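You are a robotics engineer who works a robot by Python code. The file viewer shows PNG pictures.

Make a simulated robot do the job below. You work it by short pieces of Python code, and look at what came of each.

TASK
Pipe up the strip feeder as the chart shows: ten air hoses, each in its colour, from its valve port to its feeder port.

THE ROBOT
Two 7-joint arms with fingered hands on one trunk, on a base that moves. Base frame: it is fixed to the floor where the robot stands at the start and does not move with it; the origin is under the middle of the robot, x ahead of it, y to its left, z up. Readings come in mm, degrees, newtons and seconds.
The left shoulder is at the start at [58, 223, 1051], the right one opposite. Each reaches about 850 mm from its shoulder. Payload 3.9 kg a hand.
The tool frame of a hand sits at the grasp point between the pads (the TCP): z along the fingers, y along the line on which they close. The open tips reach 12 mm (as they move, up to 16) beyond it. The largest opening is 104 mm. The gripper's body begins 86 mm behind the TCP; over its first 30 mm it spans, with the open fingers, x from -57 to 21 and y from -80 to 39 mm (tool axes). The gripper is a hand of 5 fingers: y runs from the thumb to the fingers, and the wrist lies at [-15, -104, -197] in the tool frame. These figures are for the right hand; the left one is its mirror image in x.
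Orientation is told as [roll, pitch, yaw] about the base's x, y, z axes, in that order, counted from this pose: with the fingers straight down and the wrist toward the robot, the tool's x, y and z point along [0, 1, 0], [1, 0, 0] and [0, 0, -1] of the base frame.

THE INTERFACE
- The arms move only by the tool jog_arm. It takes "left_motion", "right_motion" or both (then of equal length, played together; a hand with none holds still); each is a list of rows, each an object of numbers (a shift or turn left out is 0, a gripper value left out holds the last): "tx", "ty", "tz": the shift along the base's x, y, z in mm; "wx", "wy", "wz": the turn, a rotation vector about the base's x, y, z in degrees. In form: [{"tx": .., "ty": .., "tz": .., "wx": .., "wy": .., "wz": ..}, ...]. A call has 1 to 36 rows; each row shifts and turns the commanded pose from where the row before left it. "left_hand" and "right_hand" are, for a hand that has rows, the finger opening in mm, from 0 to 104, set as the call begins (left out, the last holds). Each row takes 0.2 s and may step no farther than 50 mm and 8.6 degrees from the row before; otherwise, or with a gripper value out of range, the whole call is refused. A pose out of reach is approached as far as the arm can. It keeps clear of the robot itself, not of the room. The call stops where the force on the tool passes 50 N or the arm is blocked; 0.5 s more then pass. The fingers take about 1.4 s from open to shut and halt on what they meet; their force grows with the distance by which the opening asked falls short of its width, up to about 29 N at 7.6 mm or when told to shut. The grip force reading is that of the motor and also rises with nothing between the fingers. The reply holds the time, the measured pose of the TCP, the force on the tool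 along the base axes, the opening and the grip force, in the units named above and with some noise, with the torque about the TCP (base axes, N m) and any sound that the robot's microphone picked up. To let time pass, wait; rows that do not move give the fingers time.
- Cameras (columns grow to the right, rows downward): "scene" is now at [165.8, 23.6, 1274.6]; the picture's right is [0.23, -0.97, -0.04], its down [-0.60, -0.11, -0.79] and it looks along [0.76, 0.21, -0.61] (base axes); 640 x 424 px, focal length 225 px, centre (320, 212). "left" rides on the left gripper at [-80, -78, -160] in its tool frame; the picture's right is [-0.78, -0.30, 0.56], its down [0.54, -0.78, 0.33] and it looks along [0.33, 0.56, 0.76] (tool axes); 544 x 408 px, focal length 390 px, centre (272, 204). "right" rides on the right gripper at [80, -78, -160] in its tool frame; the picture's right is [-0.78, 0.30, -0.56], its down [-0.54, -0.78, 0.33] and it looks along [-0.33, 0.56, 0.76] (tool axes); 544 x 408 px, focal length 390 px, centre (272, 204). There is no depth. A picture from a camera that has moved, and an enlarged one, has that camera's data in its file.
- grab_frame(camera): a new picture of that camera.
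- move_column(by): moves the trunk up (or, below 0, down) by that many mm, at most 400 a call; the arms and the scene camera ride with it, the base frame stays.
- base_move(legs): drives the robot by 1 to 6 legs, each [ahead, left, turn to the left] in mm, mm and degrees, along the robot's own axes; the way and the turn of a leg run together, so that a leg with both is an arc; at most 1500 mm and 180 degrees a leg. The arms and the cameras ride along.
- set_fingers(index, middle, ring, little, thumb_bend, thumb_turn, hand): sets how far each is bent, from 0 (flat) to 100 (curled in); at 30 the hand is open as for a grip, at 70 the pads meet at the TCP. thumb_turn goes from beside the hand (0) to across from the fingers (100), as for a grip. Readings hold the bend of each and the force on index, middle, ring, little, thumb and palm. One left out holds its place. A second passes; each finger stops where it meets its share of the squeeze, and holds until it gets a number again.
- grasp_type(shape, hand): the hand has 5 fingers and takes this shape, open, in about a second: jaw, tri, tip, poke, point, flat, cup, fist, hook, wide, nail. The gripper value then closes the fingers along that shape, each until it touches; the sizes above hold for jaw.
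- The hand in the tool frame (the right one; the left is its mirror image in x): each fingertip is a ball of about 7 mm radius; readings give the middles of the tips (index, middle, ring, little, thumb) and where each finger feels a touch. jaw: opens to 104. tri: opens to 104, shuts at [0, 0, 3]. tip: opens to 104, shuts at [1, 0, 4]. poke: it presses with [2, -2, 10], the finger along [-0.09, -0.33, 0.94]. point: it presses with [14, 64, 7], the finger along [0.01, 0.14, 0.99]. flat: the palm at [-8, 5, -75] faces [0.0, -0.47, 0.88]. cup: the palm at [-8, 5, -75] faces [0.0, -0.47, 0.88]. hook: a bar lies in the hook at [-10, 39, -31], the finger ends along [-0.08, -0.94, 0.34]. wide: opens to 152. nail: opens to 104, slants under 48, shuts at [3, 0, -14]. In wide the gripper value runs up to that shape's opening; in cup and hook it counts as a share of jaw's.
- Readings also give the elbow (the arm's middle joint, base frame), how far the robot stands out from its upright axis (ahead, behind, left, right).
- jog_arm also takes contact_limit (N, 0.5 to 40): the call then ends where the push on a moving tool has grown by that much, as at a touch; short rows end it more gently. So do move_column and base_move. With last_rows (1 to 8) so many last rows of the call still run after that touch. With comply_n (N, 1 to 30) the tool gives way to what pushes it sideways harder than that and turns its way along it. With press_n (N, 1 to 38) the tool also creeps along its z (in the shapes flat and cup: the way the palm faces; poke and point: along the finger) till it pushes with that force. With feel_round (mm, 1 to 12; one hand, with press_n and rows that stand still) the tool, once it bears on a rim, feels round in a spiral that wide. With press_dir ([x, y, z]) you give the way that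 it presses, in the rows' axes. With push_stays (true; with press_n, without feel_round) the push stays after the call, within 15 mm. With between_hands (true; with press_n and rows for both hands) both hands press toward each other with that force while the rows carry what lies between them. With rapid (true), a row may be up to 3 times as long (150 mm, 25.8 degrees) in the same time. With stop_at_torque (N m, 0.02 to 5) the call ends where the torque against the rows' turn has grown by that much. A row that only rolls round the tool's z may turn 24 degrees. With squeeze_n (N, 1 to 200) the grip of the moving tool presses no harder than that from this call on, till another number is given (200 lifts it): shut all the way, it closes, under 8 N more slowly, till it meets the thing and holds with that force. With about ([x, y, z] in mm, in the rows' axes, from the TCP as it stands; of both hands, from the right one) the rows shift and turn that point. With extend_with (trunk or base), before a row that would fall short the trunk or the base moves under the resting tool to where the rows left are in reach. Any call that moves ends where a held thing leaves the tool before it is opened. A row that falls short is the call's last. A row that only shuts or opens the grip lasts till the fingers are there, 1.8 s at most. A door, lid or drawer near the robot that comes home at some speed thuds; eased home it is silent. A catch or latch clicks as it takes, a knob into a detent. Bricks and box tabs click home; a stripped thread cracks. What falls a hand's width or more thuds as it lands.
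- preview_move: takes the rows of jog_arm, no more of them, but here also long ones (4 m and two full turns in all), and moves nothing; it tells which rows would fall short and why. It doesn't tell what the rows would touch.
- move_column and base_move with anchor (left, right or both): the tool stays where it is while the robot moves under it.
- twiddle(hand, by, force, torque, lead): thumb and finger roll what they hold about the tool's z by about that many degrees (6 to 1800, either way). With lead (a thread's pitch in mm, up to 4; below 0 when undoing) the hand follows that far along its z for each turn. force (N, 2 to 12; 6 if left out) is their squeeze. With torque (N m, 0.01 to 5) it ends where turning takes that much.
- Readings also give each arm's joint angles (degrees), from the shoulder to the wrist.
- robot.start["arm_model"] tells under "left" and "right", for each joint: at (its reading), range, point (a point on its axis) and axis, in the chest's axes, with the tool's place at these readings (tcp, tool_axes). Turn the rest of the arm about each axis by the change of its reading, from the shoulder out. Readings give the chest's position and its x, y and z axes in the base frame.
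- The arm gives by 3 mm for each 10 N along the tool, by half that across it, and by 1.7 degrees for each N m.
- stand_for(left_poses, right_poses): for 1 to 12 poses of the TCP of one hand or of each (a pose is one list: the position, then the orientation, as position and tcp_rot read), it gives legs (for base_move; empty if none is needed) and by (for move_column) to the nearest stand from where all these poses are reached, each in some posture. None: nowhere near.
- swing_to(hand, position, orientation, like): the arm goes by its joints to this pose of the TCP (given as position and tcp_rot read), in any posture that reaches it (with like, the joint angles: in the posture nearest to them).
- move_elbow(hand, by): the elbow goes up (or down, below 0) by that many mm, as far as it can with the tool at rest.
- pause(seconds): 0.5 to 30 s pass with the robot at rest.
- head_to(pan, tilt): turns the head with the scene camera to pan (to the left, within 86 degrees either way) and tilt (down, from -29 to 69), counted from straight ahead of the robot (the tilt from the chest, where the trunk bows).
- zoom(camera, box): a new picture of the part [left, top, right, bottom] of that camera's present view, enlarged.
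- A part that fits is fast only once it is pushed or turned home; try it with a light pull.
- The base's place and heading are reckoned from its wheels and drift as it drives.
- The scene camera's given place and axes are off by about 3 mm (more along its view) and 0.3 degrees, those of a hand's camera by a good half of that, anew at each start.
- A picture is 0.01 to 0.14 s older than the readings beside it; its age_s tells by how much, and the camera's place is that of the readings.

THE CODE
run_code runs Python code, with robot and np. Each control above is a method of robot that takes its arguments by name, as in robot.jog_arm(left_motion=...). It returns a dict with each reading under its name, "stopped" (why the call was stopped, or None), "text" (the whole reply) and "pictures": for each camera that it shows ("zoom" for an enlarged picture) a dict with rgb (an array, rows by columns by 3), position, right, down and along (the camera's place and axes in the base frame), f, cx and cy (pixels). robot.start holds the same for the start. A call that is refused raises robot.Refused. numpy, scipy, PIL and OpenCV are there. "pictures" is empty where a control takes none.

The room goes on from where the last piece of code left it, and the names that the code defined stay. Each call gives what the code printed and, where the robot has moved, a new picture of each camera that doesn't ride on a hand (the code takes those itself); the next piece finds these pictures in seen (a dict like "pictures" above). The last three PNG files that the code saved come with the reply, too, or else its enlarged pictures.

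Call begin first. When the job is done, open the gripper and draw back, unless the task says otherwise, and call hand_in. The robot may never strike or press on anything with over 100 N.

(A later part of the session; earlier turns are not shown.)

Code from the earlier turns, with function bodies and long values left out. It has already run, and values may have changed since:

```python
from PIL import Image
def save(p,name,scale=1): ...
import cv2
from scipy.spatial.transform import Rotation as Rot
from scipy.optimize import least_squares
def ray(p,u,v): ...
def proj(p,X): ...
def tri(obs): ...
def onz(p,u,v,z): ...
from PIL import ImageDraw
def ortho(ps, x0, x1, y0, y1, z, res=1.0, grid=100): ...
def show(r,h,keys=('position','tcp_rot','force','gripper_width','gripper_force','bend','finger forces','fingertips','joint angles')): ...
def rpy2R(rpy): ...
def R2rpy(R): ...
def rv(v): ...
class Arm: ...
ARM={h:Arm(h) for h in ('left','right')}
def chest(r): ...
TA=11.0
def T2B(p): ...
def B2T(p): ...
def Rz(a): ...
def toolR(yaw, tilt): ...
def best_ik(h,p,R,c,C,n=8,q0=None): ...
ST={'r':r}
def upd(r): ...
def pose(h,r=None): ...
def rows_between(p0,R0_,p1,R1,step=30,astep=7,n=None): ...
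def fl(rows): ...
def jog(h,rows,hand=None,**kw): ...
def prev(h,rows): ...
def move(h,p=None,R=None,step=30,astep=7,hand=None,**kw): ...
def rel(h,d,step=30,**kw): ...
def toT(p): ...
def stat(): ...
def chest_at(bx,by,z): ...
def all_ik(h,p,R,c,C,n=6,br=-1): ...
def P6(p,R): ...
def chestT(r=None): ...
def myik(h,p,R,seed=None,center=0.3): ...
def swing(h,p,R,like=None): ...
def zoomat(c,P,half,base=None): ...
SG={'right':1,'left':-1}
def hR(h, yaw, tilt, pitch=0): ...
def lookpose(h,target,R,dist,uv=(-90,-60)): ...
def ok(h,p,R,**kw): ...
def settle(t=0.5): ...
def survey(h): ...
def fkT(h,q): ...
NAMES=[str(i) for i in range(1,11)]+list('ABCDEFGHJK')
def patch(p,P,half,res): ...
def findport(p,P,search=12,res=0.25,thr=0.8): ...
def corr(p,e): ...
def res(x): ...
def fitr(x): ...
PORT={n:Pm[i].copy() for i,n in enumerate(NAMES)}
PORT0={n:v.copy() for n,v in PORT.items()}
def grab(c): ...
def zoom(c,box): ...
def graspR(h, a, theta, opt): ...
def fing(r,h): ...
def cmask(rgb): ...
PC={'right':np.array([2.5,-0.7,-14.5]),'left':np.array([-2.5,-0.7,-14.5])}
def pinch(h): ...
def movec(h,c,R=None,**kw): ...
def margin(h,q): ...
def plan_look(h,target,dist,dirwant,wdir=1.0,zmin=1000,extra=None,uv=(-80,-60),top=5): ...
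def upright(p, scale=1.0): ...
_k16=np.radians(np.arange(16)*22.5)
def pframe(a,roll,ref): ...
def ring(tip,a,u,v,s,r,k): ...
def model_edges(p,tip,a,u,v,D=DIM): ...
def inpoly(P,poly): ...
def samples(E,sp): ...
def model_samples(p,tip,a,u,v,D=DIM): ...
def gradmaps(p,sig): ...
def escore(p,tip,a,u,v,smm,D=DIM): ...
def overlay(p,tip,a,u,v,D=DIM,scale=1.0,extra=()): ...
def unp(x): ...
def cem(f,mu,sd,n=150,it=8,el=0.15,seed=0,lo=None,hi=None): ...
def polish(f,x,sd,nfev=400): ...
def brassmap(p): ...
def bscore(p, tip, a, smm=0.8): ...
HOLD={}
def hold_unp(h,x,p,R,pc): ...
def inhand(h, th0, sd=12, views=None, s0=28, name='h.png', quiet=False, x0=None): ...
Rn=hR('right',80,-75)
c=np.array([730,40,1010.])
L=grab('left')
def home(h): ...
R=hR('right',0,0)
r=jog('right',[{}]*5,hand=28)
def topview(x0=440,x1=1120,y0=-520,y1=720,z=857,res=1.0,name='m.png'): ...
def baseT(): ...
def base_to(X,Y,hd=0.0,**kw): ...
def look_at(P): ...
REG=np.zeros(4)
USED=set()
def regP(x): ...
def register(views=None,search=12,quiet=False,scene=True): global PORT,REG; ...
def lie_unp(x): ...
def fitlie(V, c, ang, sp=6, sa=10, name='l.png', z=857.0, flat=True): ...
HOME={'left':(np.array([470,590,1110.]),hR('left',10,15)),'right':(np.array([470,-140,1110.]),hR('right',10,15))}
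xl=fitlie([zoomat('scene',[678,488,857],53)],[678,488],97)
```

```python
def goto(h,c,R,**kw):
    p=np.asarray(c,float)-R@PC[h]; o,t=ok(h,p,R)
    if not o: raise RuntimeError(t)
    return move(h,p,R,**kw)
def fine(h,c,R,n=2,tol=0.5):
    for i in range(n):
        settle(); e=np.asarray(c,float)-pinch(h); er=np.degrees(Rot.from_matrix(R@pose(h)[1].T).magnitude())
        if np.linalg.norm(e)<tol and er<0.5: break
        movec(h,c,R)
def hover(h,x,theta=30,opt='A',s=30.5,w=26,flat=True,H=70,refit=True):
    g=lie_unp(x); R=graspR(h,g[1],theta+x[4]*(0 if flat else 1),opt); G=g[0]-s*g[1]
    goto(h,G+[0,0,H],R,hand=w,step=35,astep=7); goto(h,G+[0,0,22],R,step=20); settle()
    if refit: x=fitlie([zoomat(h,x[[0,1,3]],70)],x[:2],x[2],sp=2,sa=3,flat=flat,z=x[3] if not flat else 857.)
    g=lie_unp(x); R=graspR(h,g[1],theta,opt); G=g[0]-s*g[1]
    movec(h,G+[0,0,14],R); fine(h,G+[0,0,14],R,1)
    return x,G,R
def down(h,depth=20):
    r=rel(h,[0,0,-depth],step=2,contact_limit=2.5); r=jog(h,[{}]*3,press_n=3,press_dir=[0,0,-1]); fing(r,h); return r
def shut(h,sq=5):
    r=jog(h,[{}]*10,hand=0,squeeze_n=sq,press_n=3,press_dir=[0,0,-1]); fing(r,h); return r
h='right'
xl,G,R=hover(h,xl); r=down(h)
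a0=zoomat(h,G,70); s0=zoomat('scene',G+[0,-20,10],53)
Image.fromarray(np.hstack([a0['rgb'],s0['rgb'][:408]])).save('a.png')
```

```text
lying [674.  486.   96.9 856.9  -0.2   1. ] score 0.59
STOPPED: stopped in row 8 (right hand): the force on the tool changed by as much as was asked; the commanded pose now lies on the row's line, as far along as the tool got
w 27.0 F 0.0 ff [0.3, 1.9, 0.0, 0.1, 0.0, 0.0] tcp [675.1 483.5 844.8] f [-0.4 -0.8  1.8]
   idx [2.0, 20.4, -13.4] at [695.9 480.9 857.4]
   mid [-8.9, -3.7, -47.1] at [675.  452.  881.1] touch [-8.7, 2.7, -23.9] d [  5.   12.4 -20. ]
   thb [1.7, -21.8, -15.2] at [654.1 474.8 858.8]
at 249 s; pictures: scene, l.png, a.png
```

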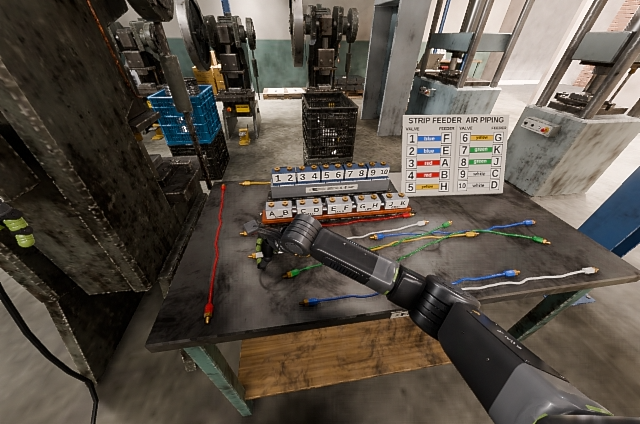

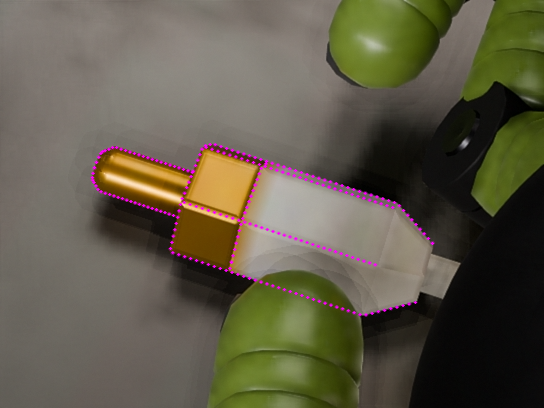

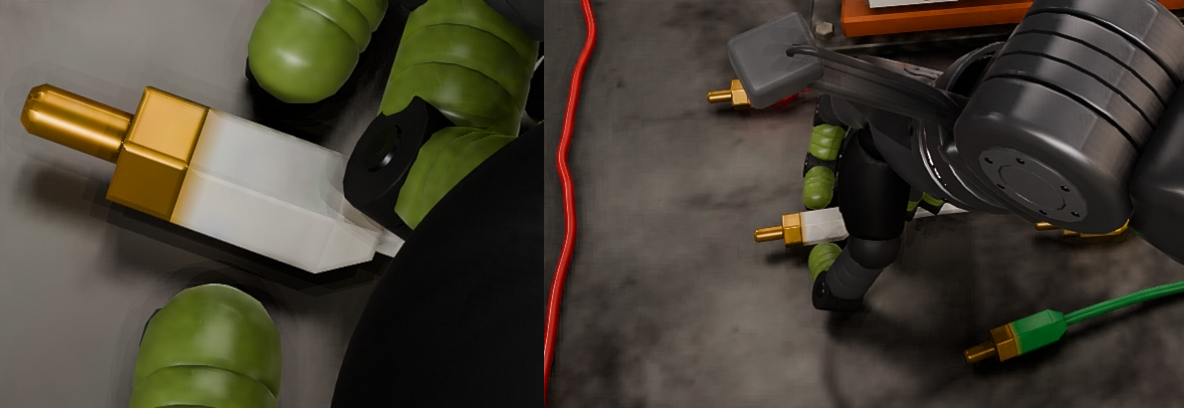

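```python
rel(h,[0,0,50],step=15)
upd(robot.grasp_type(shape='tip',hand=h)); jog(h,[{}]*8,hand=26)
PC={'right':np.array([0.3,-0.5,3.7]),'left':np.array([-0.3,-0.5,3.7])}
def graspR(h,a,theta,opt='A',pitch=0):
    a=np.array([a[0],a[1],0.]); a/=np.linalg.norm(a); th=np.radians(theta); dn=np.array([0,0,-1.])
    z=a*np.sin(th)+dn*np.cos(th); s=SG[h]*(1 if opt=='A' else -1); x=s*(a*np.cos(th)-dn*np.sin(th))
    R=np.array([x,np.cross(z,x),z]).T
    ax=np.cross(R[:,1],dn); return rv(ax*pitch)@R     # pitch>0: index lower than thumb
def hover(h,x,theta=35,opt='A',s=30.5,w=26,flat=True,H=70,refit=True,pitch=0):
    g=lie_unp(x); R=graspR(h,g[1],theta,opt,pitch); G=g[0]-s*g[1]
    if H: goto(h,G+[0,0,H],R,hand=w,step=35,astep=7)
    goto(h,G+[0,0,20],R,step=20,hand=w); settle()
    if refit: x=fitlie([zoomat(h,x[[0,1,3]],70)],x[:2],x[2],sp=refit if refit is not True else 2,sa=4,flat=flat,z=x[3] if not flat else 857.)
    g=lie_unp(x); R=graspR(h,g[1],theta,opt,pitch); G=g[0]-s*g[1]
    movec(h,G+[0,0,14],R); fine(h,G+[0,0,14],R,1)
    return x,G,R
def down(h,depth=20,N=3):
    r=rel(h,[0,0,-depth],step=2,contact_limit=2.5); r=jog(h,[{}]*4,press_n=N,press_dir=[0,0,-1]); fing(r,h); return r
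def shut(h,sq=5,N=3):
    r=jog(h,[{}]*10,hand=0,squeeze_n=sq,press_n=N,press_dir=[0,0,-1]); fing(r,h); return r
xl,G,R=hover(h,xl,theta=35,pitch=3,H=0); r=down(h,N=8); r=shut(h,5,8)
a0=zoomat(h,G,70)
r=rel(h,[0,0,16],step=4); fing(r,h)
a1=zoomat(h,G+[0,0,14],70)
Image.fromarray(np.hstack([a0['rgb'],a1['rgb']])).save('a.png')
```

```text
lying [674.7 486.8  96.7 857.    0.2   0.7] score 0.60
STOPPED: stopped in row 9 (right hand): the force on the tool changed by as much as was asked; the commanded pose now lies on the row's line, as far along as the tool got
w 25.7 F 0.1 ff [8.4, 0.1, 0.0, 0.1, 0.0, 0.0] tcp [677.5 475.7 863.8] f [ 1.3 -0.8  7.9]
   idx [0.2, 19.7, 4.7] at [696.6 480.7 859.1] touch [-5.1, 20.2, 11.6] d [ 0.1 -0.4 -8.7]
   thb [0.7, -20.1, 3.3] at [657.2 475.9 862.5]
w 4.3 F 4.8 ff [12.1, 0.0, 0.1, 0.0, 6.7, 0.0] tcp [677.8 475.7 864.2] f [2.  0.4 8.1]
   idx [0.8, 12.1, 4.3] at [689.3 480.1 860.6] touch [-1.6, 9.7, 8.5] d [-2.7  0.2 -4.7]
   thb [-0.7, -13.4, 4.5] at [664.1 476.2 860.8] touch [-0.3, -8.0, 5.9] d [ 5.2  1.7 -1.2]
STOPPED: stopped in row 4 (right hand): the held thing left the tool; the commanded pose is now the measured one
w 0.0 F 3.2 ff [0.1, 0.0, 0.0, 0.1, 0.0, 0.1] tcp [676.5 475.9 873.4] f [-0.7  0.5 -0.1]
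   idx [0.4, 4.7, 4.6] at [680.7 479.3 869.6]
   thb [-0.2, -7.6, 3.9] at [668.6 477.1 870.5]
at 265 s; pictures: scene, l.png, a.png
```

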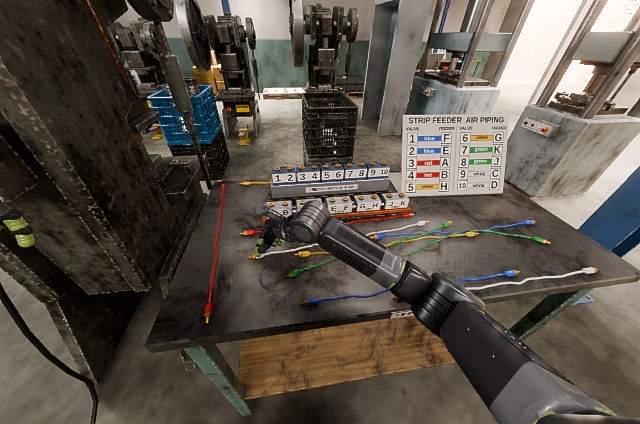

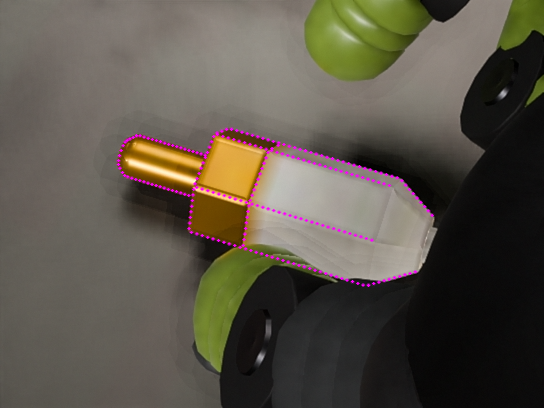

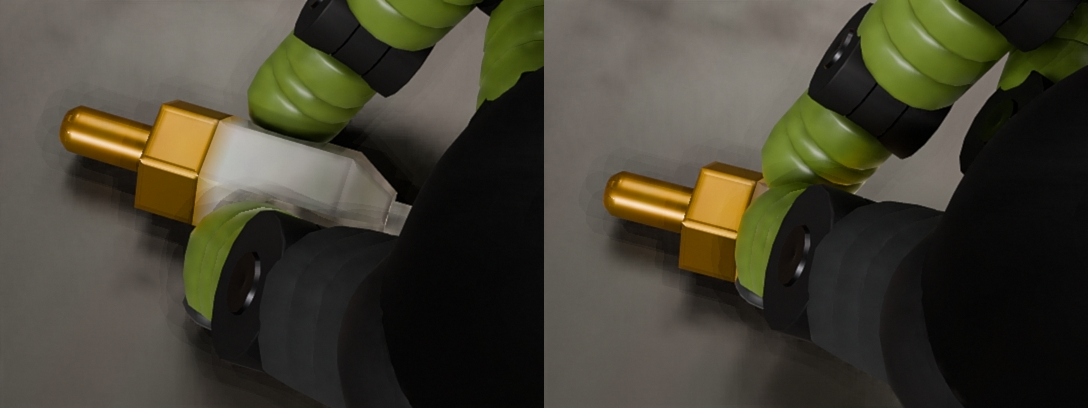

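```python
import io,contextlib
def trial(h,theta,pitch,sq,N,opt='A'):
    global xl
    with contextlib.redirect_stdout(io.StringIO()) as b:
        rel(h,[0,0,10],hand=26); jog(h,[{}]*3)
        xl,G,R=hover(h,xl,theta=theta,pitch=pitch,H=0,refit=3,opt=opt); r=down(h,N=N)
    print(b.getvalue().split('\n')[0]); fing(r,h)
    r=shut(h,sq,N)
    r=rel(h,[0,0,16],step=4); held=r[h+'_finger forces'][0]>1 and r[h+'_finger forces'][4]>1 and not r['stopped']
    print('==',theta,pitch,sq,N,'held',held)
    if held: fing(r,h)
    return held
for a in [(35,-2,3,3),(15,0,4,3),(0,0,5,3)]:
    if trial(h,*a): break
save(zoomat(h,pinch(h),70),'a.png')
```

```text
lying [673.9 486.2  98.8 857.1   0.3   0.6] score 0.57
w 23.4 F 0.1 ff [0.0, 0.0, 0.0, 0.1, 5.1, 0.1] tcp [674.9 475.6 864.2] f [-0.5 -0.5  5.3]
   idx [-0.3, 20.5, 4.2] at [695.  480.9 861.3]
   thb [-0.1, -20.2, 4.2] at [654.8 474.7 860. ] touch [-4.8, -23.7, 12.2] d [-3.3  0.2 -9.4]
w 9.2 F 3.1 ff [3.1, 0.0, 0.1, 0.0, 5.3, 0.1] tcp [675.9 476.2 862.4] f [-0.6  0.   3.4]
   idx [1.0, 12.0, 4.1] at [687.3 481.2 860. ] touch [0.1, 8.7, 5.5] d [-3.2 -0.5 -1.8]
   thb [-0.2, -12.8, 2.8] at [663.1 475.6 859.6] touch [-1.7, -9.4, 7.3] d [ 3.3  1.9 -4.4]
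STOPPED: stopped in row 4 (right hand): the held thing left the tool; the commanded pose is now the measured one
== 35 -2 3 3 held False
lying [675.6 486.4  99.2 857.   -0.4   0.9] score 0.61
w 25.6 F 0.2 ff [0.8, 0.0, 0.0, 0.0, 3.0, 0.1] tcp [676.9 477.6 861.9] f [-1.  -0.7  4. ]
   idx [-0.1, 20.3, 3.5] at [696.8 481.6 858.5] touch [-5.0, 20.6, 11.2] d [ 0.7 -2.6 -8.7]
   thb [1.1, -20.7, 3.6] at [656.1 476.3 858.7] touch [-5.9, -22.4, 10.6] d [-0.9 -5.1 -8.6]
w 7.9 F 3.7 ff [5.2, 0.0, 0.0, 0.0, 5.4, 0.1] tcp [677.2 477.8 862.1] f [ 0.6 -0.2  4. ]
   idx [0.8, 10.7, 5.4] at [687.4 481.6 857.1] touch [-0.5, 5.8, 6.2] d [-4.7 -1.8 -1.1]
   thb [0.2, -15.7, 2.8] at [661.6 476.2 859.4] touch [-1.2, -11.5, 6.9] d [ 4.2  0.4 -4.3]
== 15 0 4 3 held True
w 8.4 F 3.9 ff [3.9, 0.0, 0.1, 0.0, 3.7, 0.0] tcp [675.6 478.9 877.1] f [ 0.3 -0.1 -0.7]
   idx [0.8, 10.7, 5.4] at [685.8 482.8 872.1] touch [0.5, 5.5, 6.2] d [-5.1 -0.9 -0.9]
   thb [0.0, -15.1, 2.2] at [660.6 477.  874.9] touch [-0.4, -10.3, 6.4] d [ 4.6  1.5 -4.2]
at 290 s; pictures: scene, l.png, a.png
```

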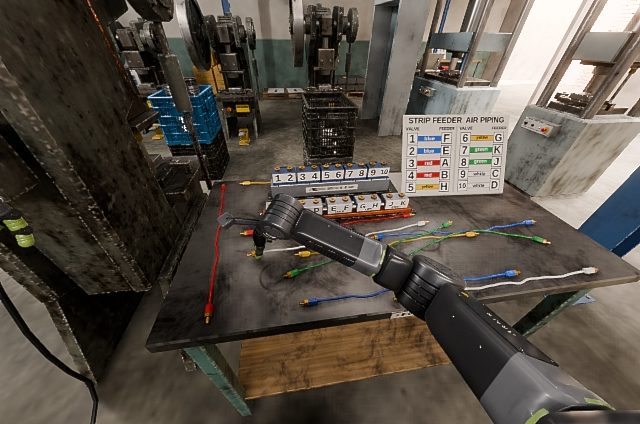

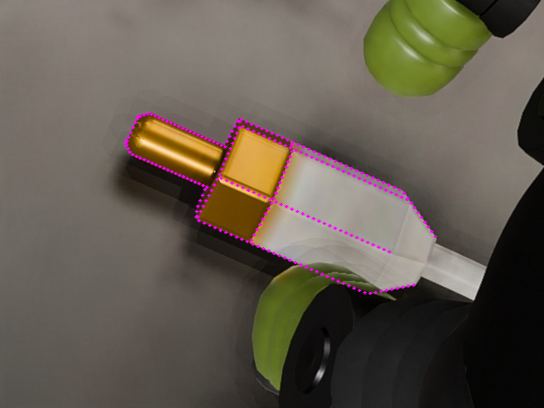

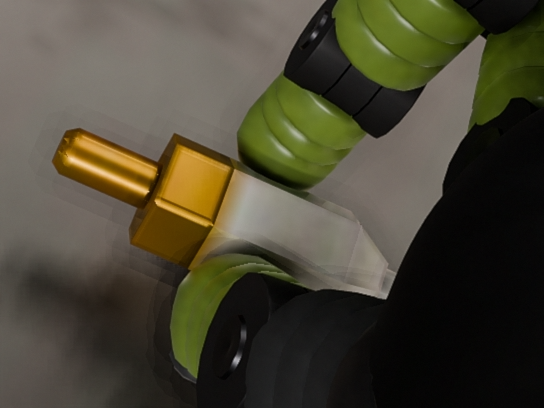

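```python
ims=[]
for s in (7,11,16,22):
    r=jog(h,[{}]*6,hand=0,squeeze_n=s); fing(r,h)
    ims.append(cv2.resize(zoomat(h,pinch(h),70)['rgb'],(408,306)))
    if r[h+'_finger forces'][0]<2: break
Image.fromarray(np.hstack(ims)).save('b.png')
if r[h+'_finger forces'][0]>2: g=inhand(h,10)
```

```text
STOPPED: stopped in row 4 (right hand): the held thing left the tool; the commanded pose is now the measured one
w 0.0 F 4.4 ff [0.1, 0.1, 0.1, 0.0, 0.0, 0.0] tcp [675.7 479.  877. ] f [0.2 0.3 0. ]
   idx [1.9, 4.8, 4.1] at [680.  482.6 873.5]
   thb [0.5, -7.8, 3.6] at [667.8 479.1 873.6]
at 291 s; pictures: scene, b.png
```

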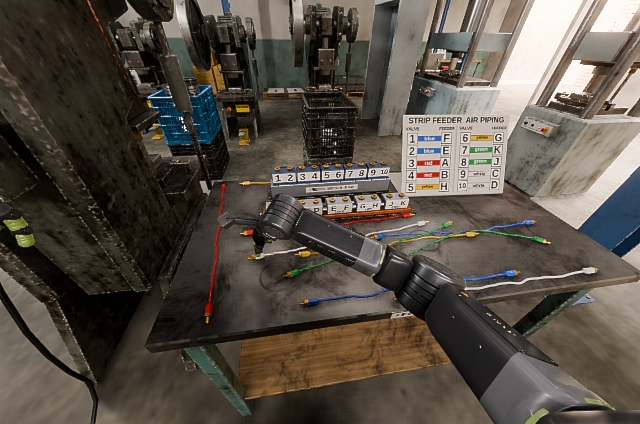

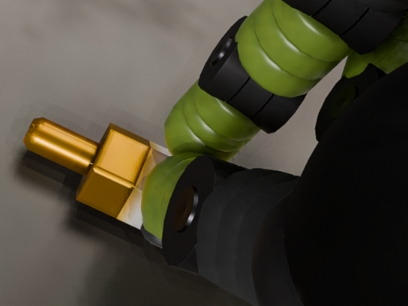

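```python
rel(h,[0,0,60],step=20,hand=26)
upd(robot.grasp_type(shape='nail',hand='right')); upd(robot.grasp_type(shape='nail',hand='left'))
PC={'right':np.array([2.7,-1.0,-14.3]),'left':np.array([-2.7,-1.0,-14.3])}
jog('left',[{}]*8,hand=26)
goto('right',[640,250,1030],hR('right',0,20),hand=10); settle(1)
o=plan_look('left',pinch('right')+[0,0,20],480,[0,-0.94,-0.34],wdir=3)
for x in o: print(round(x[0]),x[1:5],x[6].round(),ok('left',x[4],x[5]))
x=o[0]; move('left',x[4],x[5]); settle()
def toolortho(p,h,axes=(1,2),off=0.,ext=(-90,90,-130,30),res=0.2):
    P,R=pose(h); a=np.arange(ext[0],ext[1],res); b=np.arange(ext[2],ext[3],res); A,B=np.meshgrid(a,b); o=[i for i in range(3) if i not in axes][0]
    W=P+R@PC[h]+A[...,None]*R[:,axes[0]]+B[...,None]*R[:,axes[1]]+off*R[:,o]; uv=proj(p,W).astype(np.float32)
    im=Image.fromarray(cv2.remap(p['rgb'].astype(np.uint8),uv[...,0]-.5,uv[...,1]-.5,cv2.INTER_LINEAR)); d=ImageDraw.Draw(im)
    for u in range(ext[0],ext[1],10):
        d.text(((u-ext[0])/res-6,0),str(u),fill=(0,255,255))
        for v in range(ext[2],ext[3],10):
            x_,y_=(u-ext[0])/res,(v-ext[2])/res; d.ellipse([x_-1,y_-1,x_+1,y_+1],fill=(0,255,255) if u and v else (255,0,0))
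    for v in range(ext[2],ext[3],10): d.text((0,(v-ext[2])/res-5),str(v),fill=(0,255,255))
    return im
L=zoomat('left',pinch('right')+pose('right')[1]@[0,0,-45],100); print(pose('right')[1].T@(L['position']-pinch('right')))
toolortho(L,'right').save('a.png')
```

```text
-17 (75, 45, 30, array([ 652.5,  555.8, 1088.7])) [ 76.  33. -35.  59. 123. -91. -16.] (True, 'every row is in reach')
-10 (60, 60, 15, array([ 648.9,  554.3, 1100.5])) [ 79.  33. -40.  56. 125. -93.  -0.] (True, 'every row is in reach')
-7 (120, -45, 15, array([ 696.4,  517.6, 1196.2])) [  98.   29.  -48.   55.  123.  -92. -102.] (True, 'every row is in reach')
-7 (105, -30, 30, array([ 707.1,  534.9, 1150.6])) [ 93.  28. -44.  48. 125. -94. -92.] (True, 'every row is in reach')
-2 (90, 0, 30, array([ 680.5,  542.3, 1142.6])) [ 91.  31. -45.  55. 122. -91. -56.] (True, 'every row is in reach')
[485.1  -9.8 -15.3]
at 305 s; pictures: scene, a.png
```

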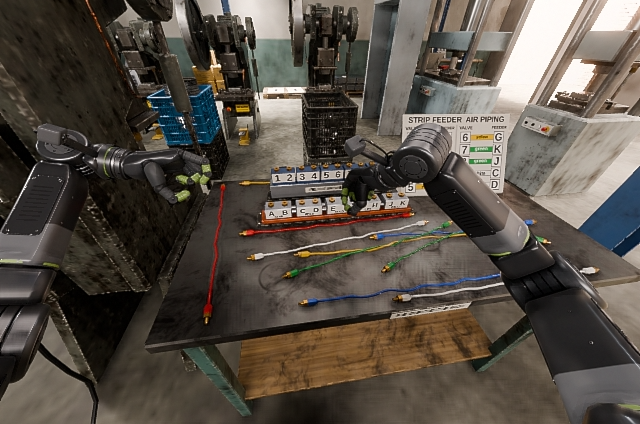

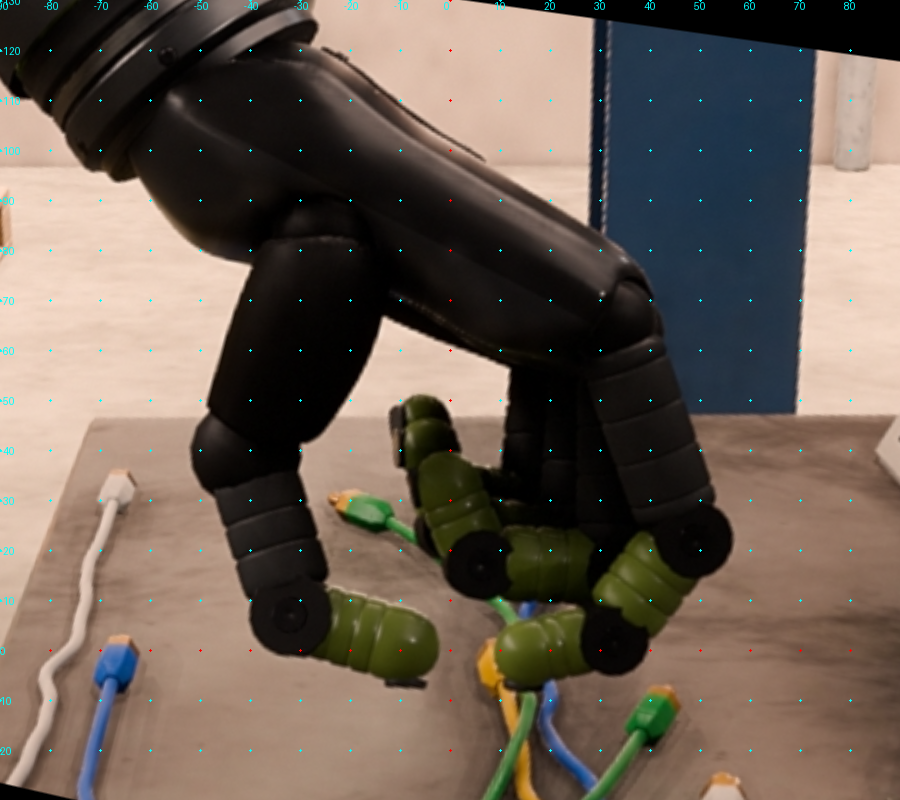

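```python
home('left'); home('right')
def best_stand(tasks,Xs=(20,70,120,170,215),Ys=None,zs=(1120,),top=4):
    out=[]
    for z in zs:
      for X in Xs:
        for Y in Ys:
            c,C=chest_at(X,Y,z); ms=[];qs=[]
            for h,cp,R in tasks:
                A=ARM[h]; p=np.array(cp,float)-R@PC[h]
                q,ep,er=A.ik(C.T@(p-c),C.T@R,[75,40,-60,95,60,-60,20],iters=45,center=0.3); el=c+C@A.fk(q)[2][3]
                m=margin(h,q) if ep<2 and er<1 else -ep
                m=min(m,(88-q[1])+15,(q[3]-15),(el[2]-900)/2 if el[0]>380 else 99); ms.append(round(m)); qs.append(q.round().astype(int).tolist())
            out.append((min(ms),X,Y,z,ms,qs))
    out.sort(key=lambda t:-t[0])
    for o in out[:top]: print(o)
    return out[0]
def dirv(ang): return np.array([np.cos(np.radians(ang)),np.sin(np.radians(ang)),0])
best_stand([('left',[622,-362,857],graspR('left',dirv(-127),25)),('left',[834,43,936],hR('left',75,-67))],Ys=range(-400,50,50))
best_stand([('right',[590,130,857],graspR('right',dirv(120),25))],Ys=range(-100,350,50))
best_stand([('right',[969,109,990],hR('right',65,-67))],Ys=range(-100,450,50))
```

```text
(38, 70, -300, 1120, [40, 38], [[68, 17, -65, 76, 73, -56, 20], [65, 36, -39, 53, 89, -34, -115]])
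(37, 120, -400, 1120, [37, 41], [[62, 35, -61, 96, 76, -57, 20], [55, 42, -19, 56, 90, -46, -126]])
(37, 120, -250, 1120, [37, 53], [[68, 14, -69, 85, 64, -56, 34], [73, 50, -72, 77, 75, -16, -74]])
(36, 170, -400, 1120, [36, 52], [[59, 40, -62, 108, 72, -57, 28], [44, 51, -19, 72, 94, -41, -118]])
(56, 20, 250, 1120, [56], [[63, 38, -56, 82, 82, -59, 9]])
(55, 20, 200, 1120, [55], [[64, 32, -59, 82, 78, -57, 16]])
(55, 20, 300, 1120, [55], [[61, 42, -53, 81, 87, -60, 2]])
(50, 70, 300, 1120, [50], [[57, 50, -54, 94, 86, -57, 10]])
(58, 215, 350, 1120, [58], [[78, 37, -66, 73, 39, -31, -41]])
(56, 215, 400, 1120, [56], [[78, 42, -66, 71, 50, -28, -51]])
(55, 215, 300, 1120, [55], [[78, 32, -67, 74, 32, -35, -33]])
(49, 215, 250, 1120, [49], [[79, 26, -69, 73, 26, -38, -28]])
at 310 s; pictures: scene
```

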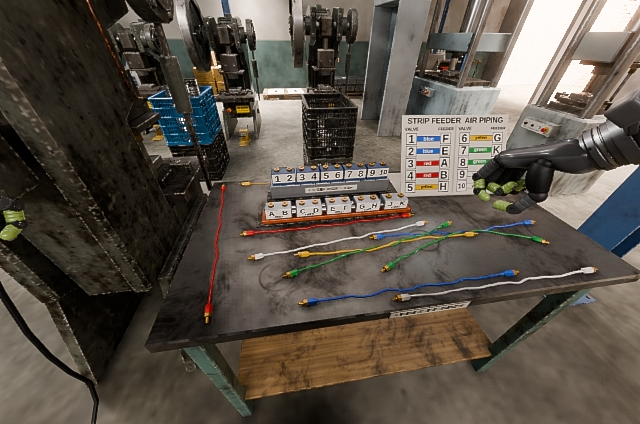

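```python
base_to(120,-250); look_at([800,-50,900]); settle(); register()
xl=fitlie([zoomat('scene',[618,-368,857],53)],[618,-368],-125)
```

```text
base [ 124.1 -236.3    0.6]
register: too few 0
lying [ 612.2 -358.  -129.3  857.    -0.4    2.5] score 0.53
at 315 s; pictures: scene, l.png
```

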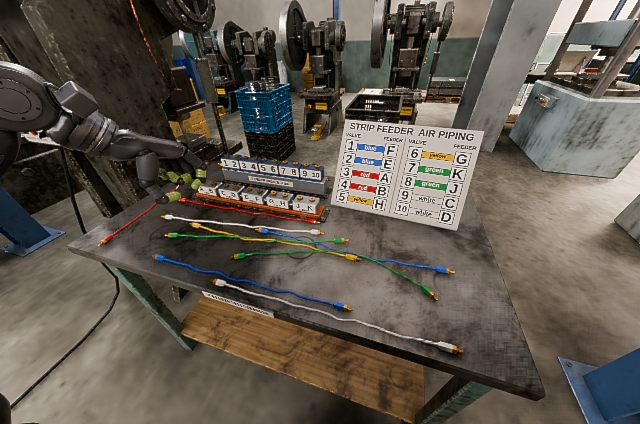

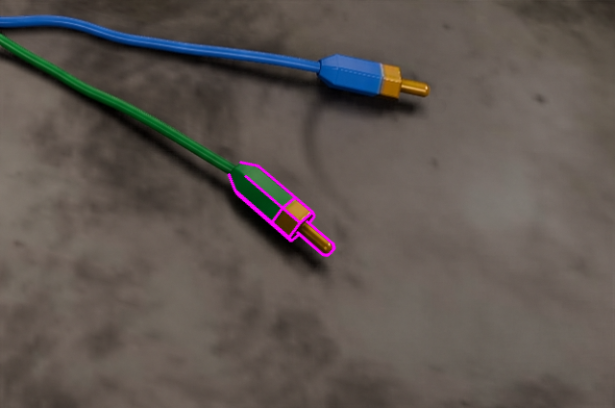

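```python
def showports(p,name='p.png',scale=1.5):
    im=cv2.resize(p['rgb'].astype(np.uint8),None,fx=scale,fy=scale,interpolation=cv2.INTER_CUBIC)
    for n in NAMES:
        q=proj(p,PORT[n])*scale; cv2.drawMarker(im,(int(q[0]),int(q[1])),(0,255,255),cv2.MARKER_CROSS,7,1); cv2.putText(im,n,(int(q[0])+4,int(q[1])-8),0,0.4,(0,255,255),1)
    Image.fromarray(im).save(name)
register(search=21); register(search=6)
showports(zoomat('scene',[900,200,940],80))
```

```text
register 28 [-2.81, 11.23, -0.03, 0.11] rms 0.12
register 30 [-2.89, 11.22, -0.04, 0.11] rms 0.13
at 315 s; pictures: p.png
```

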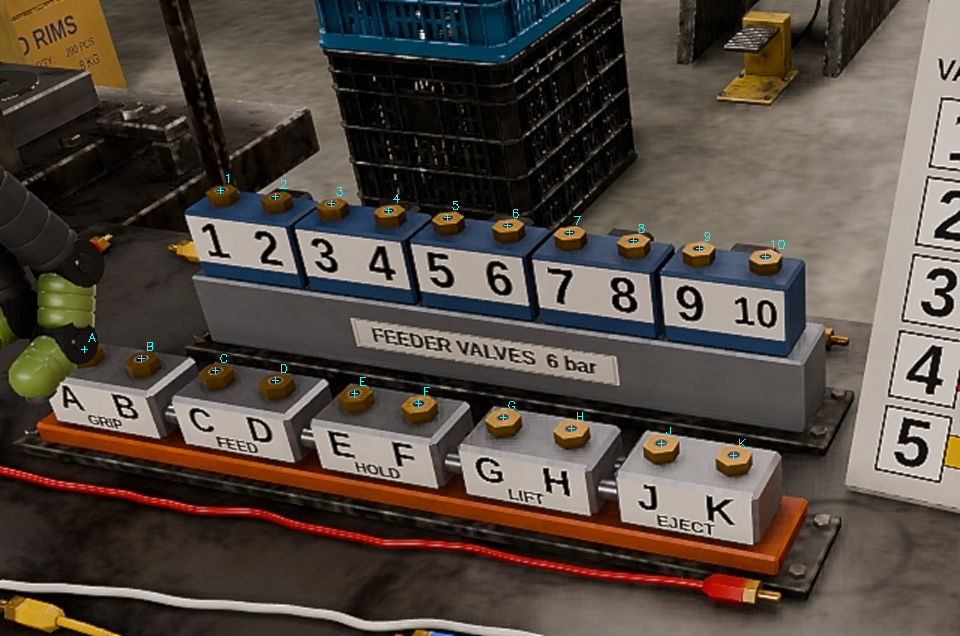

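```python
h='left'
xl,G,R=hover(h,xl,theta=25,s=33.5,w=25); r=down(h); r=shut(h,5,3)
a0=zoomat(h,G,70)
r=rel(h,[0,0,24],step=8); fing(r,h)
a1=zoomat(h,pinch(h),70)
Image.fromarray(np.hstack([a0['rgb'],a1['rgb']])).save('a.png')
```

```text
SHORT left [-4.2  0.1 -3.6] 0.2
lying [ 611.8 -358.1 -128.9  856.9    0.4    1.8] score 0.57
STOPPED: stopped in row 9 (left hand): the force on the tool changed by as much as was asked; the commanded pose now lies on the row's line, as far along as the tool got
w 25.5 F 0.1 ff [0.1, 0.0, 0.0, 0.0, 3.2, 0.0] tcp [ 618.7 -353.   843.7] f [ 0.4 -0.1  3.7]
   idx [-2.0, 19.7, -13.8] at [ 636.6 -362.3  857. ]
   thb [-2.4, -20.5, -15.4] at [ 605.5 -336.8  858.7] touch [1.8, -23.1, -8.0] d [-1.6  2.2 -8.5]
w 11.6 F 5.7 ff [5.2, 0.0, 0.0, 0.0, 6.3, 0.0] tcp [ 618.3 -352.9  842.7] f [-0.1  0.5  3.5]
   idx [-4.4, 11.5, -13.6] at [ 628.4 -358.8  856.9] touch [-3.0, 8.2, -13.2] d [-1.9  2.9 -0.9]
   thb [-3.5, -13.3, -16.1] at [ 610.3 -341.7  858.8] touch [-2.7, -10.3, -12.2] d [ 1.8 -2.6 -3.9]
w 11.6 F 2.9 ff [1.9, 0.0, 0.1, 0.0, 1.6, 0.0] tcp [ 619.  -354.1  866.6] f [-0.6 -0.2 -0.4]
   idx [-3.3, 11.9, -12.8] at [ 629.8 -359.8  879.6] touch [-1.8, 7.1, -13.5] d [-2.7  4.3  0. ]
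   thb [-3.1, -14.9, -16.1] at [ 609.9 -341.7  882.6] touch [-3.0, -8.5, -11.9] d [ 3.9 -5.3 -3.9]
at 330 s; pictures: scene, l.png, a.png
```

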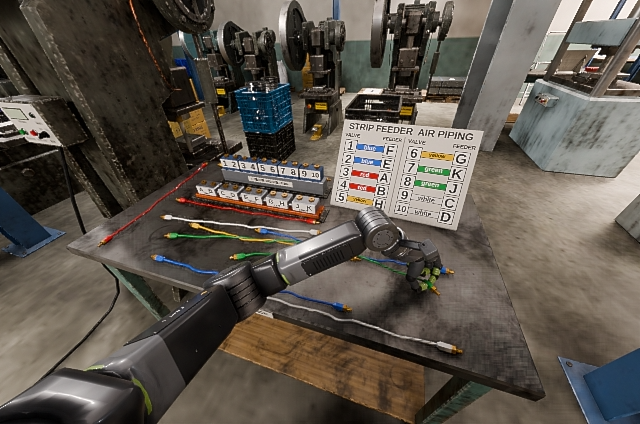

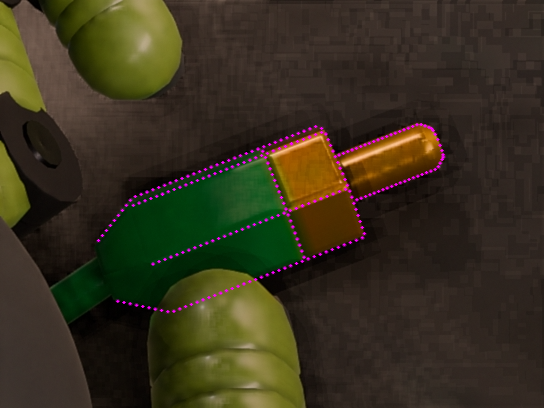

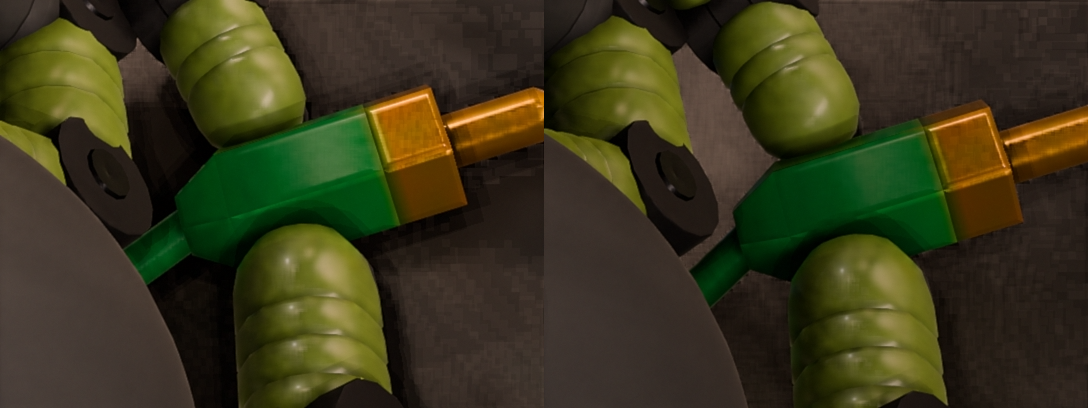

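```python
def firm(h,steps=(8,13,20)):
    for s in steps:
        r=jog(h,[{}]*6,hand=0,squeeze_n=s)
        if r['stopped'] or r[h+'_finger forces'][0]<1: break
    fing(r,h); return r[h+'_finger forces'][0]>5
def TH(h,theta): return theta if h=='right' else 180-theta
if firm(h): g=inhand(h,TH(h,20),s0=33)
```

```text
w 9.2 F 8.9 ff [7.8, 0.0, 0.1, 0.0, 7.6, 0.1] tcp [ 619.  -354.2  866.4] f [ 0.8  1.  -0.2]
   idx [-2.4, 11.5, -14.0] at [ 630.3 -358.6  880.1] touch [-3.1, 5.8, -12.6] d [-5.2  2.6 -1. ]
   thb [-3.4, -14.1, -14.9] at [ 610.1 -342.9  881.4] touch [-3.9, -9.0, -11.3] d [ 2.7 -4.7 -3.1]
inhand left th,ph,s,n,y,roll [155.   -0.1  35.6  -3.5  -0.5 -17.9] score 0.54 tip [ 597.7 -378.2  877.1] axis [-63.  -77.7  -0.3]
at 334 s; pictures: scene, h.png
```

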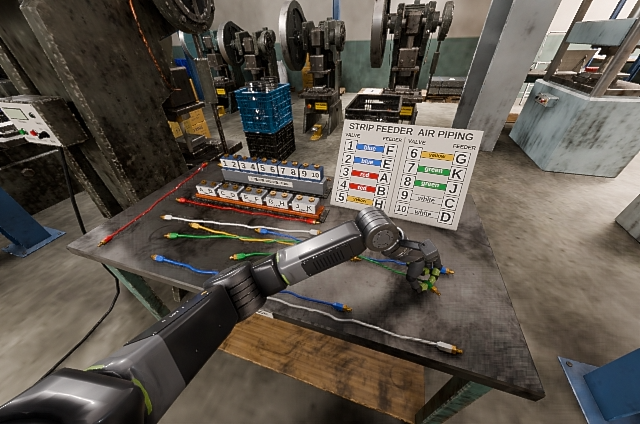

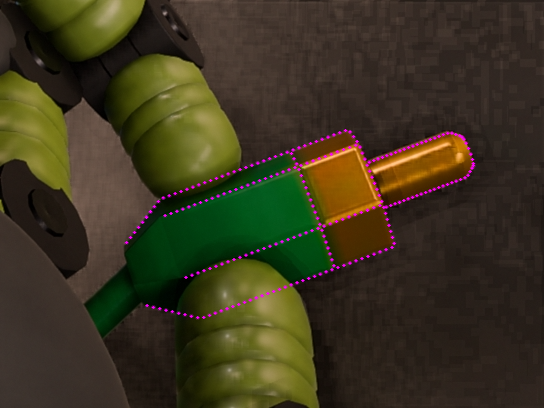

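```python
def reseat(h,N=8,sq=6):
    r=rel(h,[0,0,-30],step=3,contact_limit=2.5); 
    r=jog(h,[{}]*8,hand=0,squeeze_n=sq,press_n=N,press_dir=[0,0,-1]); fing(r,h)
    r=jog(h,[{}]*6,hand=0,squeeze_n=13,press_n=N,press_dir=[0,0,-1]); fing(r,h)
    r=rel(h,[0,0,20],step=5); fing(r,h)
reseat(h)
if firm(h,(20,)): g=inhand(h,TH(h,22),s0=34)
```

```text
STOPPED: stopped in row 9 (left hand): the force on the tool changed by as much as was asked; the commanded pose now lies on the row's line, as far along as the tool got
w 9.7 F 5.7 ff [8.9, 0.0, 0.0, 0.0, 11.1, 0.1] tcp [ 618.8 -353.5  844.9] f [0.3 1.2 8.8]
   idx [-2.9, 11.1, -13.5] at [ 629.4 -358.1  858.4] touch [-2.8, 6.9, -12.8] d [-3.4  2.5 -0.7]
   thb [-3.8, -13.5, -15.8] at [ 610.3 -342.4  860.8] touch [-3.7, -9.1, -13.7] d [ 2.9 -3.4 -1.9]
w 9.1 F 12.9 ff [13.5, 0.0, 0.0, 0.1, 15.7, 0.0] tcp [ 618.8 -353.4  844.9] f [0.5 1.4 6.4]
   idx [-2.9, 11.1, -13.5] at [ 629.4 -358.   858.4] touch [-2.4, 7.2, -12.8] d [-2.9  2.6 -0.9]
   thb [-3.8, -13.5, -15.8] at [ 610.4 -342.3  860.8] touch [-4.0, -9.5, -11.9] d [ 2.  -3.9 -3.4]
w 8.6 F 6.0 ff [7.0, 0.0, 0.0, 0.0, 6.4, 0.1] tcp [ 618.2 -353.7  858.7] f [0.5 0.9 0.4]
   idx [-2.8, 9.9, -13.8] at [ 628.  -357.4  872.4] touch [-0.5, 6.1, -10.2] d [-2.6  2.8 -4.2]
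   thb [-2.3, -13.8, -15.1] at [ 610.2 -341.6  873.4] touch [-3.4, -9.2, -10.5] d [ 1.7 -5.2 -3.7]
w 7.4 F 8.8 ff [7.8, 0.0, 0.1, 0.1, 7.3, 0.1] tcp [ 618.1 -353.7  858.5] f [ 0.2  0.5 -0.4]
   idx [-3.1, 10.1, -12.9] at [ 627.6 -358.1  871.5] touch [-1.4, 5.0, -10.5] d [-3.6  3.6 -2.9]
   thb [-2.3, -13.8, -15.1] at [ 610.1 -341.7  873.2] touch [-3.6, -9.1, -11.4] d [ 1.9 -5.1 -2.8]
inhand left th,ph,s,n,y,roll [160.5  -0.4  36.1  -2.5  -0.1  26.6] score 0.56 tip [ 596.  -378.   873.3] axis [-63.3 -76.8   9.6]
at 342 s; pictures: scene, h.png
```

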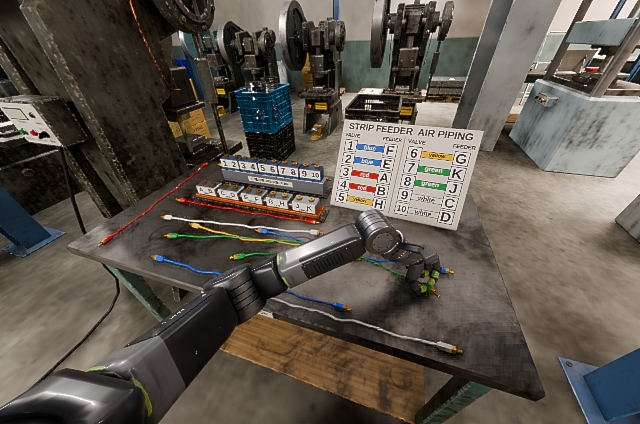

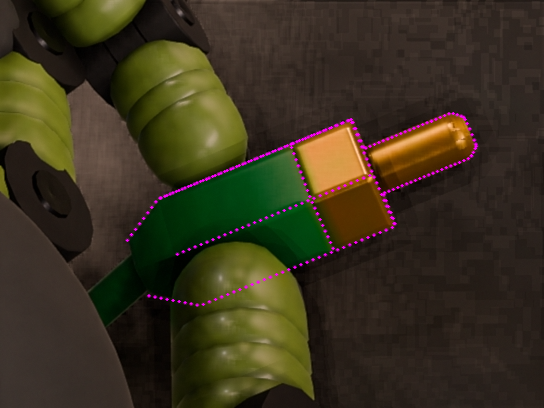

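```python
def insR(h,yaw):
    a=HOLD[h]['a']; th=np.degrees(np.arctan2(a[2],abs(a[0]))); R=hR(h,yaw,-(90-th)); w=R@a; ax=np.cross(w,[0,0,-1.]); 
    return rv(np.degrees(ax))@R
def tipT(h): p,R=pose(h); return p+R@HOLD[h]['tip']
def gotip(h,P,R,check=True,**kw):
    p=np.asarray(P,float)-R@HOLD[h]['tip']
    if check:
        o,t=ok(h,p,R)
        if not o: raise RuntimeError(t)
    return move(h,p,R,**kw)
def held(h): 
    f=ST['r'][h+'_finger forces']; return f[0]>1 and f[4]>1
c=pinch(h); goto(h,c+[10,40,110],pose(h)[1],step=12); fing(ST['r'],h)
R=insR(h,75); gotip(h,PORT['J']+[-70,-40,80],R,step=14,astep=4); fing(ST['r'],h)
gotip(h,PORT['J']+[0,0,25],R,step=12); settle(); fing(ST['r'],h)
g=inhand(h,HOLD[h]['x'][0],x0=HOLD[h]['x'],s0=34); stat()
save(grab(h),'a.png'); save(zoomat('scene',PORT['J']+[0,0,30],70),'b.png',1.5)
```

```text
w 7.3 F 9.3 ff [7.9, 0.0, 0.0, 0.0, 7.3, 0.0] tcp [ 628.7 -313.9  969.5] f [ 0.7 -0.3  0.3]
   idx [-3.1, 10.1, -12.9] at [ 638.3 -318.3  982.5] touch [-2.1, 5.4, -9.6] d [-4.   2.6 -3.4]
   thb [-2.3, -13.8, -15.1] at [ 620.8 -301.9  984.2] touch [-3.4, -10.0, -10.3] d [ 1.  -4.7 -3.9]
w 6.9 F 8.9 ff [9.1, 0.0, 0.0, 0.0, 8.6, 0.1] tcp [ 771.8   17.4 1032.9] f [-0.8  0.4  0.6]
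   idx [-3.1, 10.1, -12.9] at [ 761.6    4.2 1034.4] touch [-2.1, 4.4, -8.2] d [ 3.2  6.7 -0.7]
   thb [-3.6, -12.5, -15.1] at [ 753.7   25.5 1034.5] touch [-3.3, -7.3, -10.2] d [ 5.9 -3.8 -1.3]
w 6.9 F 9.3 ff [9.1, 0.0, 0.0, 0.0, 8.9, 0.0] tcp [843.7  54.3 972.8] f [-0.1  0.  -0.5]
   idx [-3.1, 10.1, -12.9] at [833.5  41.2 974.3] touch [-2.2, 4.7, -9.0] d [ 2.5  6.2 -0.5]
   thb [-3.6, -12.5, -15.1] at [825.5  62.5 974.4] touch [-2.6, -7.3, -10.0] d [ 6.3 -3.7 -0.7]
inhand left th,ph,s,n,y,roll [164.2   1.3  30.9  -4.9  -0.2  25. ] score 0.55 tip [832.5  51.6 943.2] axis [ -5.5  -4.5 -99.7]
left [843.7  54.3 972.8] y [ 26. -97.   1.] z [ 91.  24. -33.] w 6.9 F 9.3 q [ 73.  50. -67.  81.  66. -19. -68.] el [ 361.  231. 1043.]
right [ 522.4 -595.5 1107.2] y [98. 18.  0.] z [ -5.  26. -97.] w 10.4 F 0.1 q [ 55.  81. -11. 112. 100. -89.  25.] el [ 220. -782. 1102.]
base [ 124.1 -235.8] 0.6 chest [ 119.3 -236.3 1124.1] out [726.0, 399.0, 537.0, 615.0] t 353.3
at 353 s; pictures: scene, h.png, a.png, b.png
```

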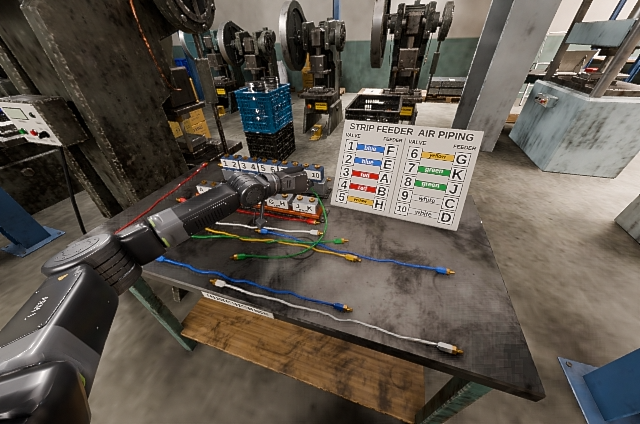

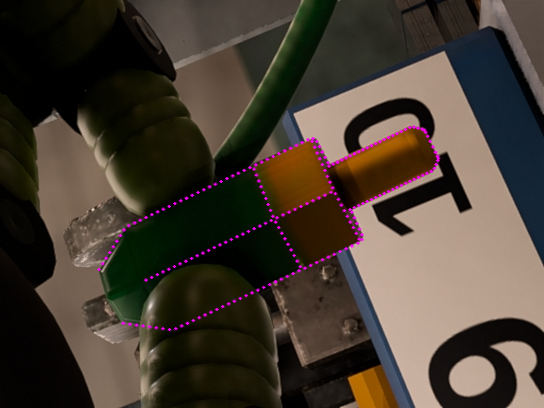

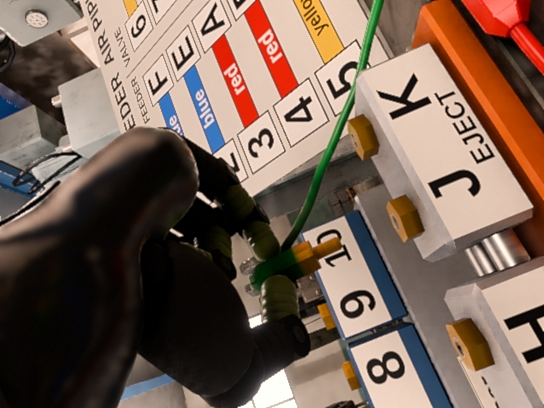

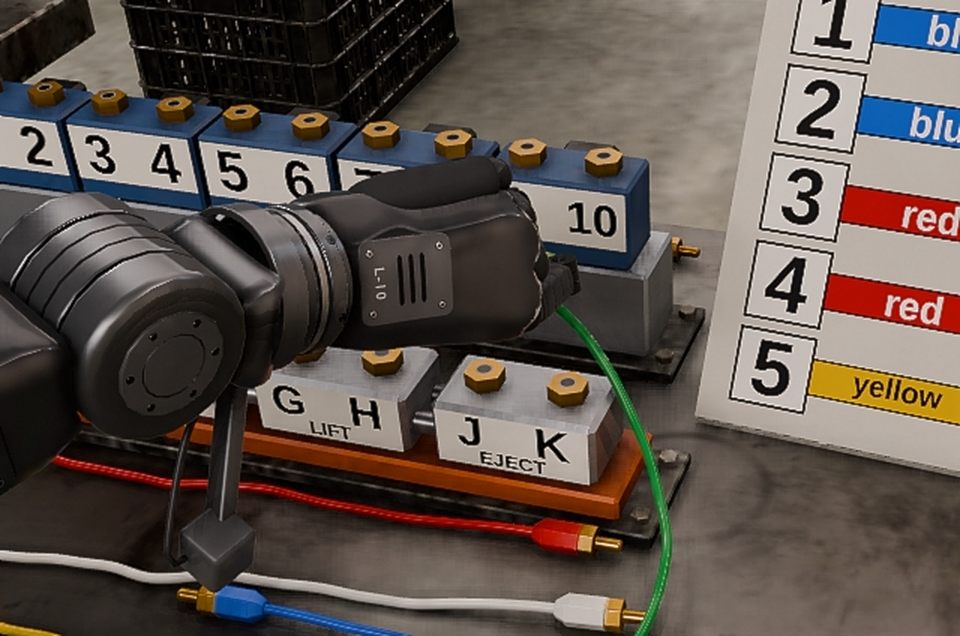

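```python
def drawport(im,p,n,scale=1.0):
    k=np.radians(np.arange(6)*60.+REG[3]); P=PORT[n]
    for ring_,col in ((P+10.4*np.c_[np.cos(k),np.sin(k),0*k],(0,255,255)),(P+3.5*np.c_[np.cos(_k16),np.sin(_k16),0*_k16],(0,255,0))):
        q=proj(p,ring_)*scale; cv2.polylines(im,[(q*16-8).astype(np.int32)],True,col,1,cv2.LINE_AA,4)
    return im
def gplug(h):
    p,R=pose(h); return hold_unp(h,HOLD[h]['x'],p,R,HOLD[h]['pc'])[0]
def check(h,n,name='c.png',half=60,gain=1.0):
    v=zoomat(h,PORT[n]+[0,0,10],half); im=overlay(v,*gplug(h),scale=1.5); im=drawport(im,v,n,1.5)
    if gain!=1: im=(255*(im/255.)**(1/gain)).astype(np.uint8)
    Image.fromarray(im).save(name); return v
def finetip(h,P,R,n=3,tol=0.4):
    for i in range(n):
        settle(); e=np.asarray(P,float)-tipT(h); er=np.degrees(Rot.from_matrix(R@pose(h)[1].T).magnitude())
        if np.linalg.norm(e)<tol and er<0.6: break
        gotip(h,P,R,check=False)
    return e
R=insR(h,75); gotip(h,PORT['J']+[0,0,5],R,step=8); print(finetip(h,PORT['J']+[0,0,5],R))
g=inhand(h,HOLD[h]['x'][0],x0=HOLD[h]['x'],s0=32); print(tipT(h)-PORT['J']); fing(ST['r'],h)
v=check(h,'J',gain=1.5)
```

```text
[0.  0.1 0.8]
inhand left th,ph,s,n,y,roll [162.1   2.6  34.   -4.3  -0.6  25. ] score 0.56 tip [833.1  53.8 918.8] axis [  4.6  -1.3 -99.9]
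[1.4 0.  2.2]
w 6.9 F 9.2 ff [8.9, 0.0, 0.0, 0.0, 8.8, 0.1] tcp [841.7  55.4 952.1] f [-0.4 -0.4  0. ]
   idx [-3.1, 10.1, -12.9] at [831.5  42.2 952.4] touch [-1.3, 4.7, -9.2] d [2.5 6.2 0.9]
   thb [-3.6, -12.5, -15.1] at [823.6  63.5 953. ] touch [-1.3, -7.8, -9.2] d [ 7.3 -2.9  0.5]
at 358 s; pictures: scene, h.png, c.png
```

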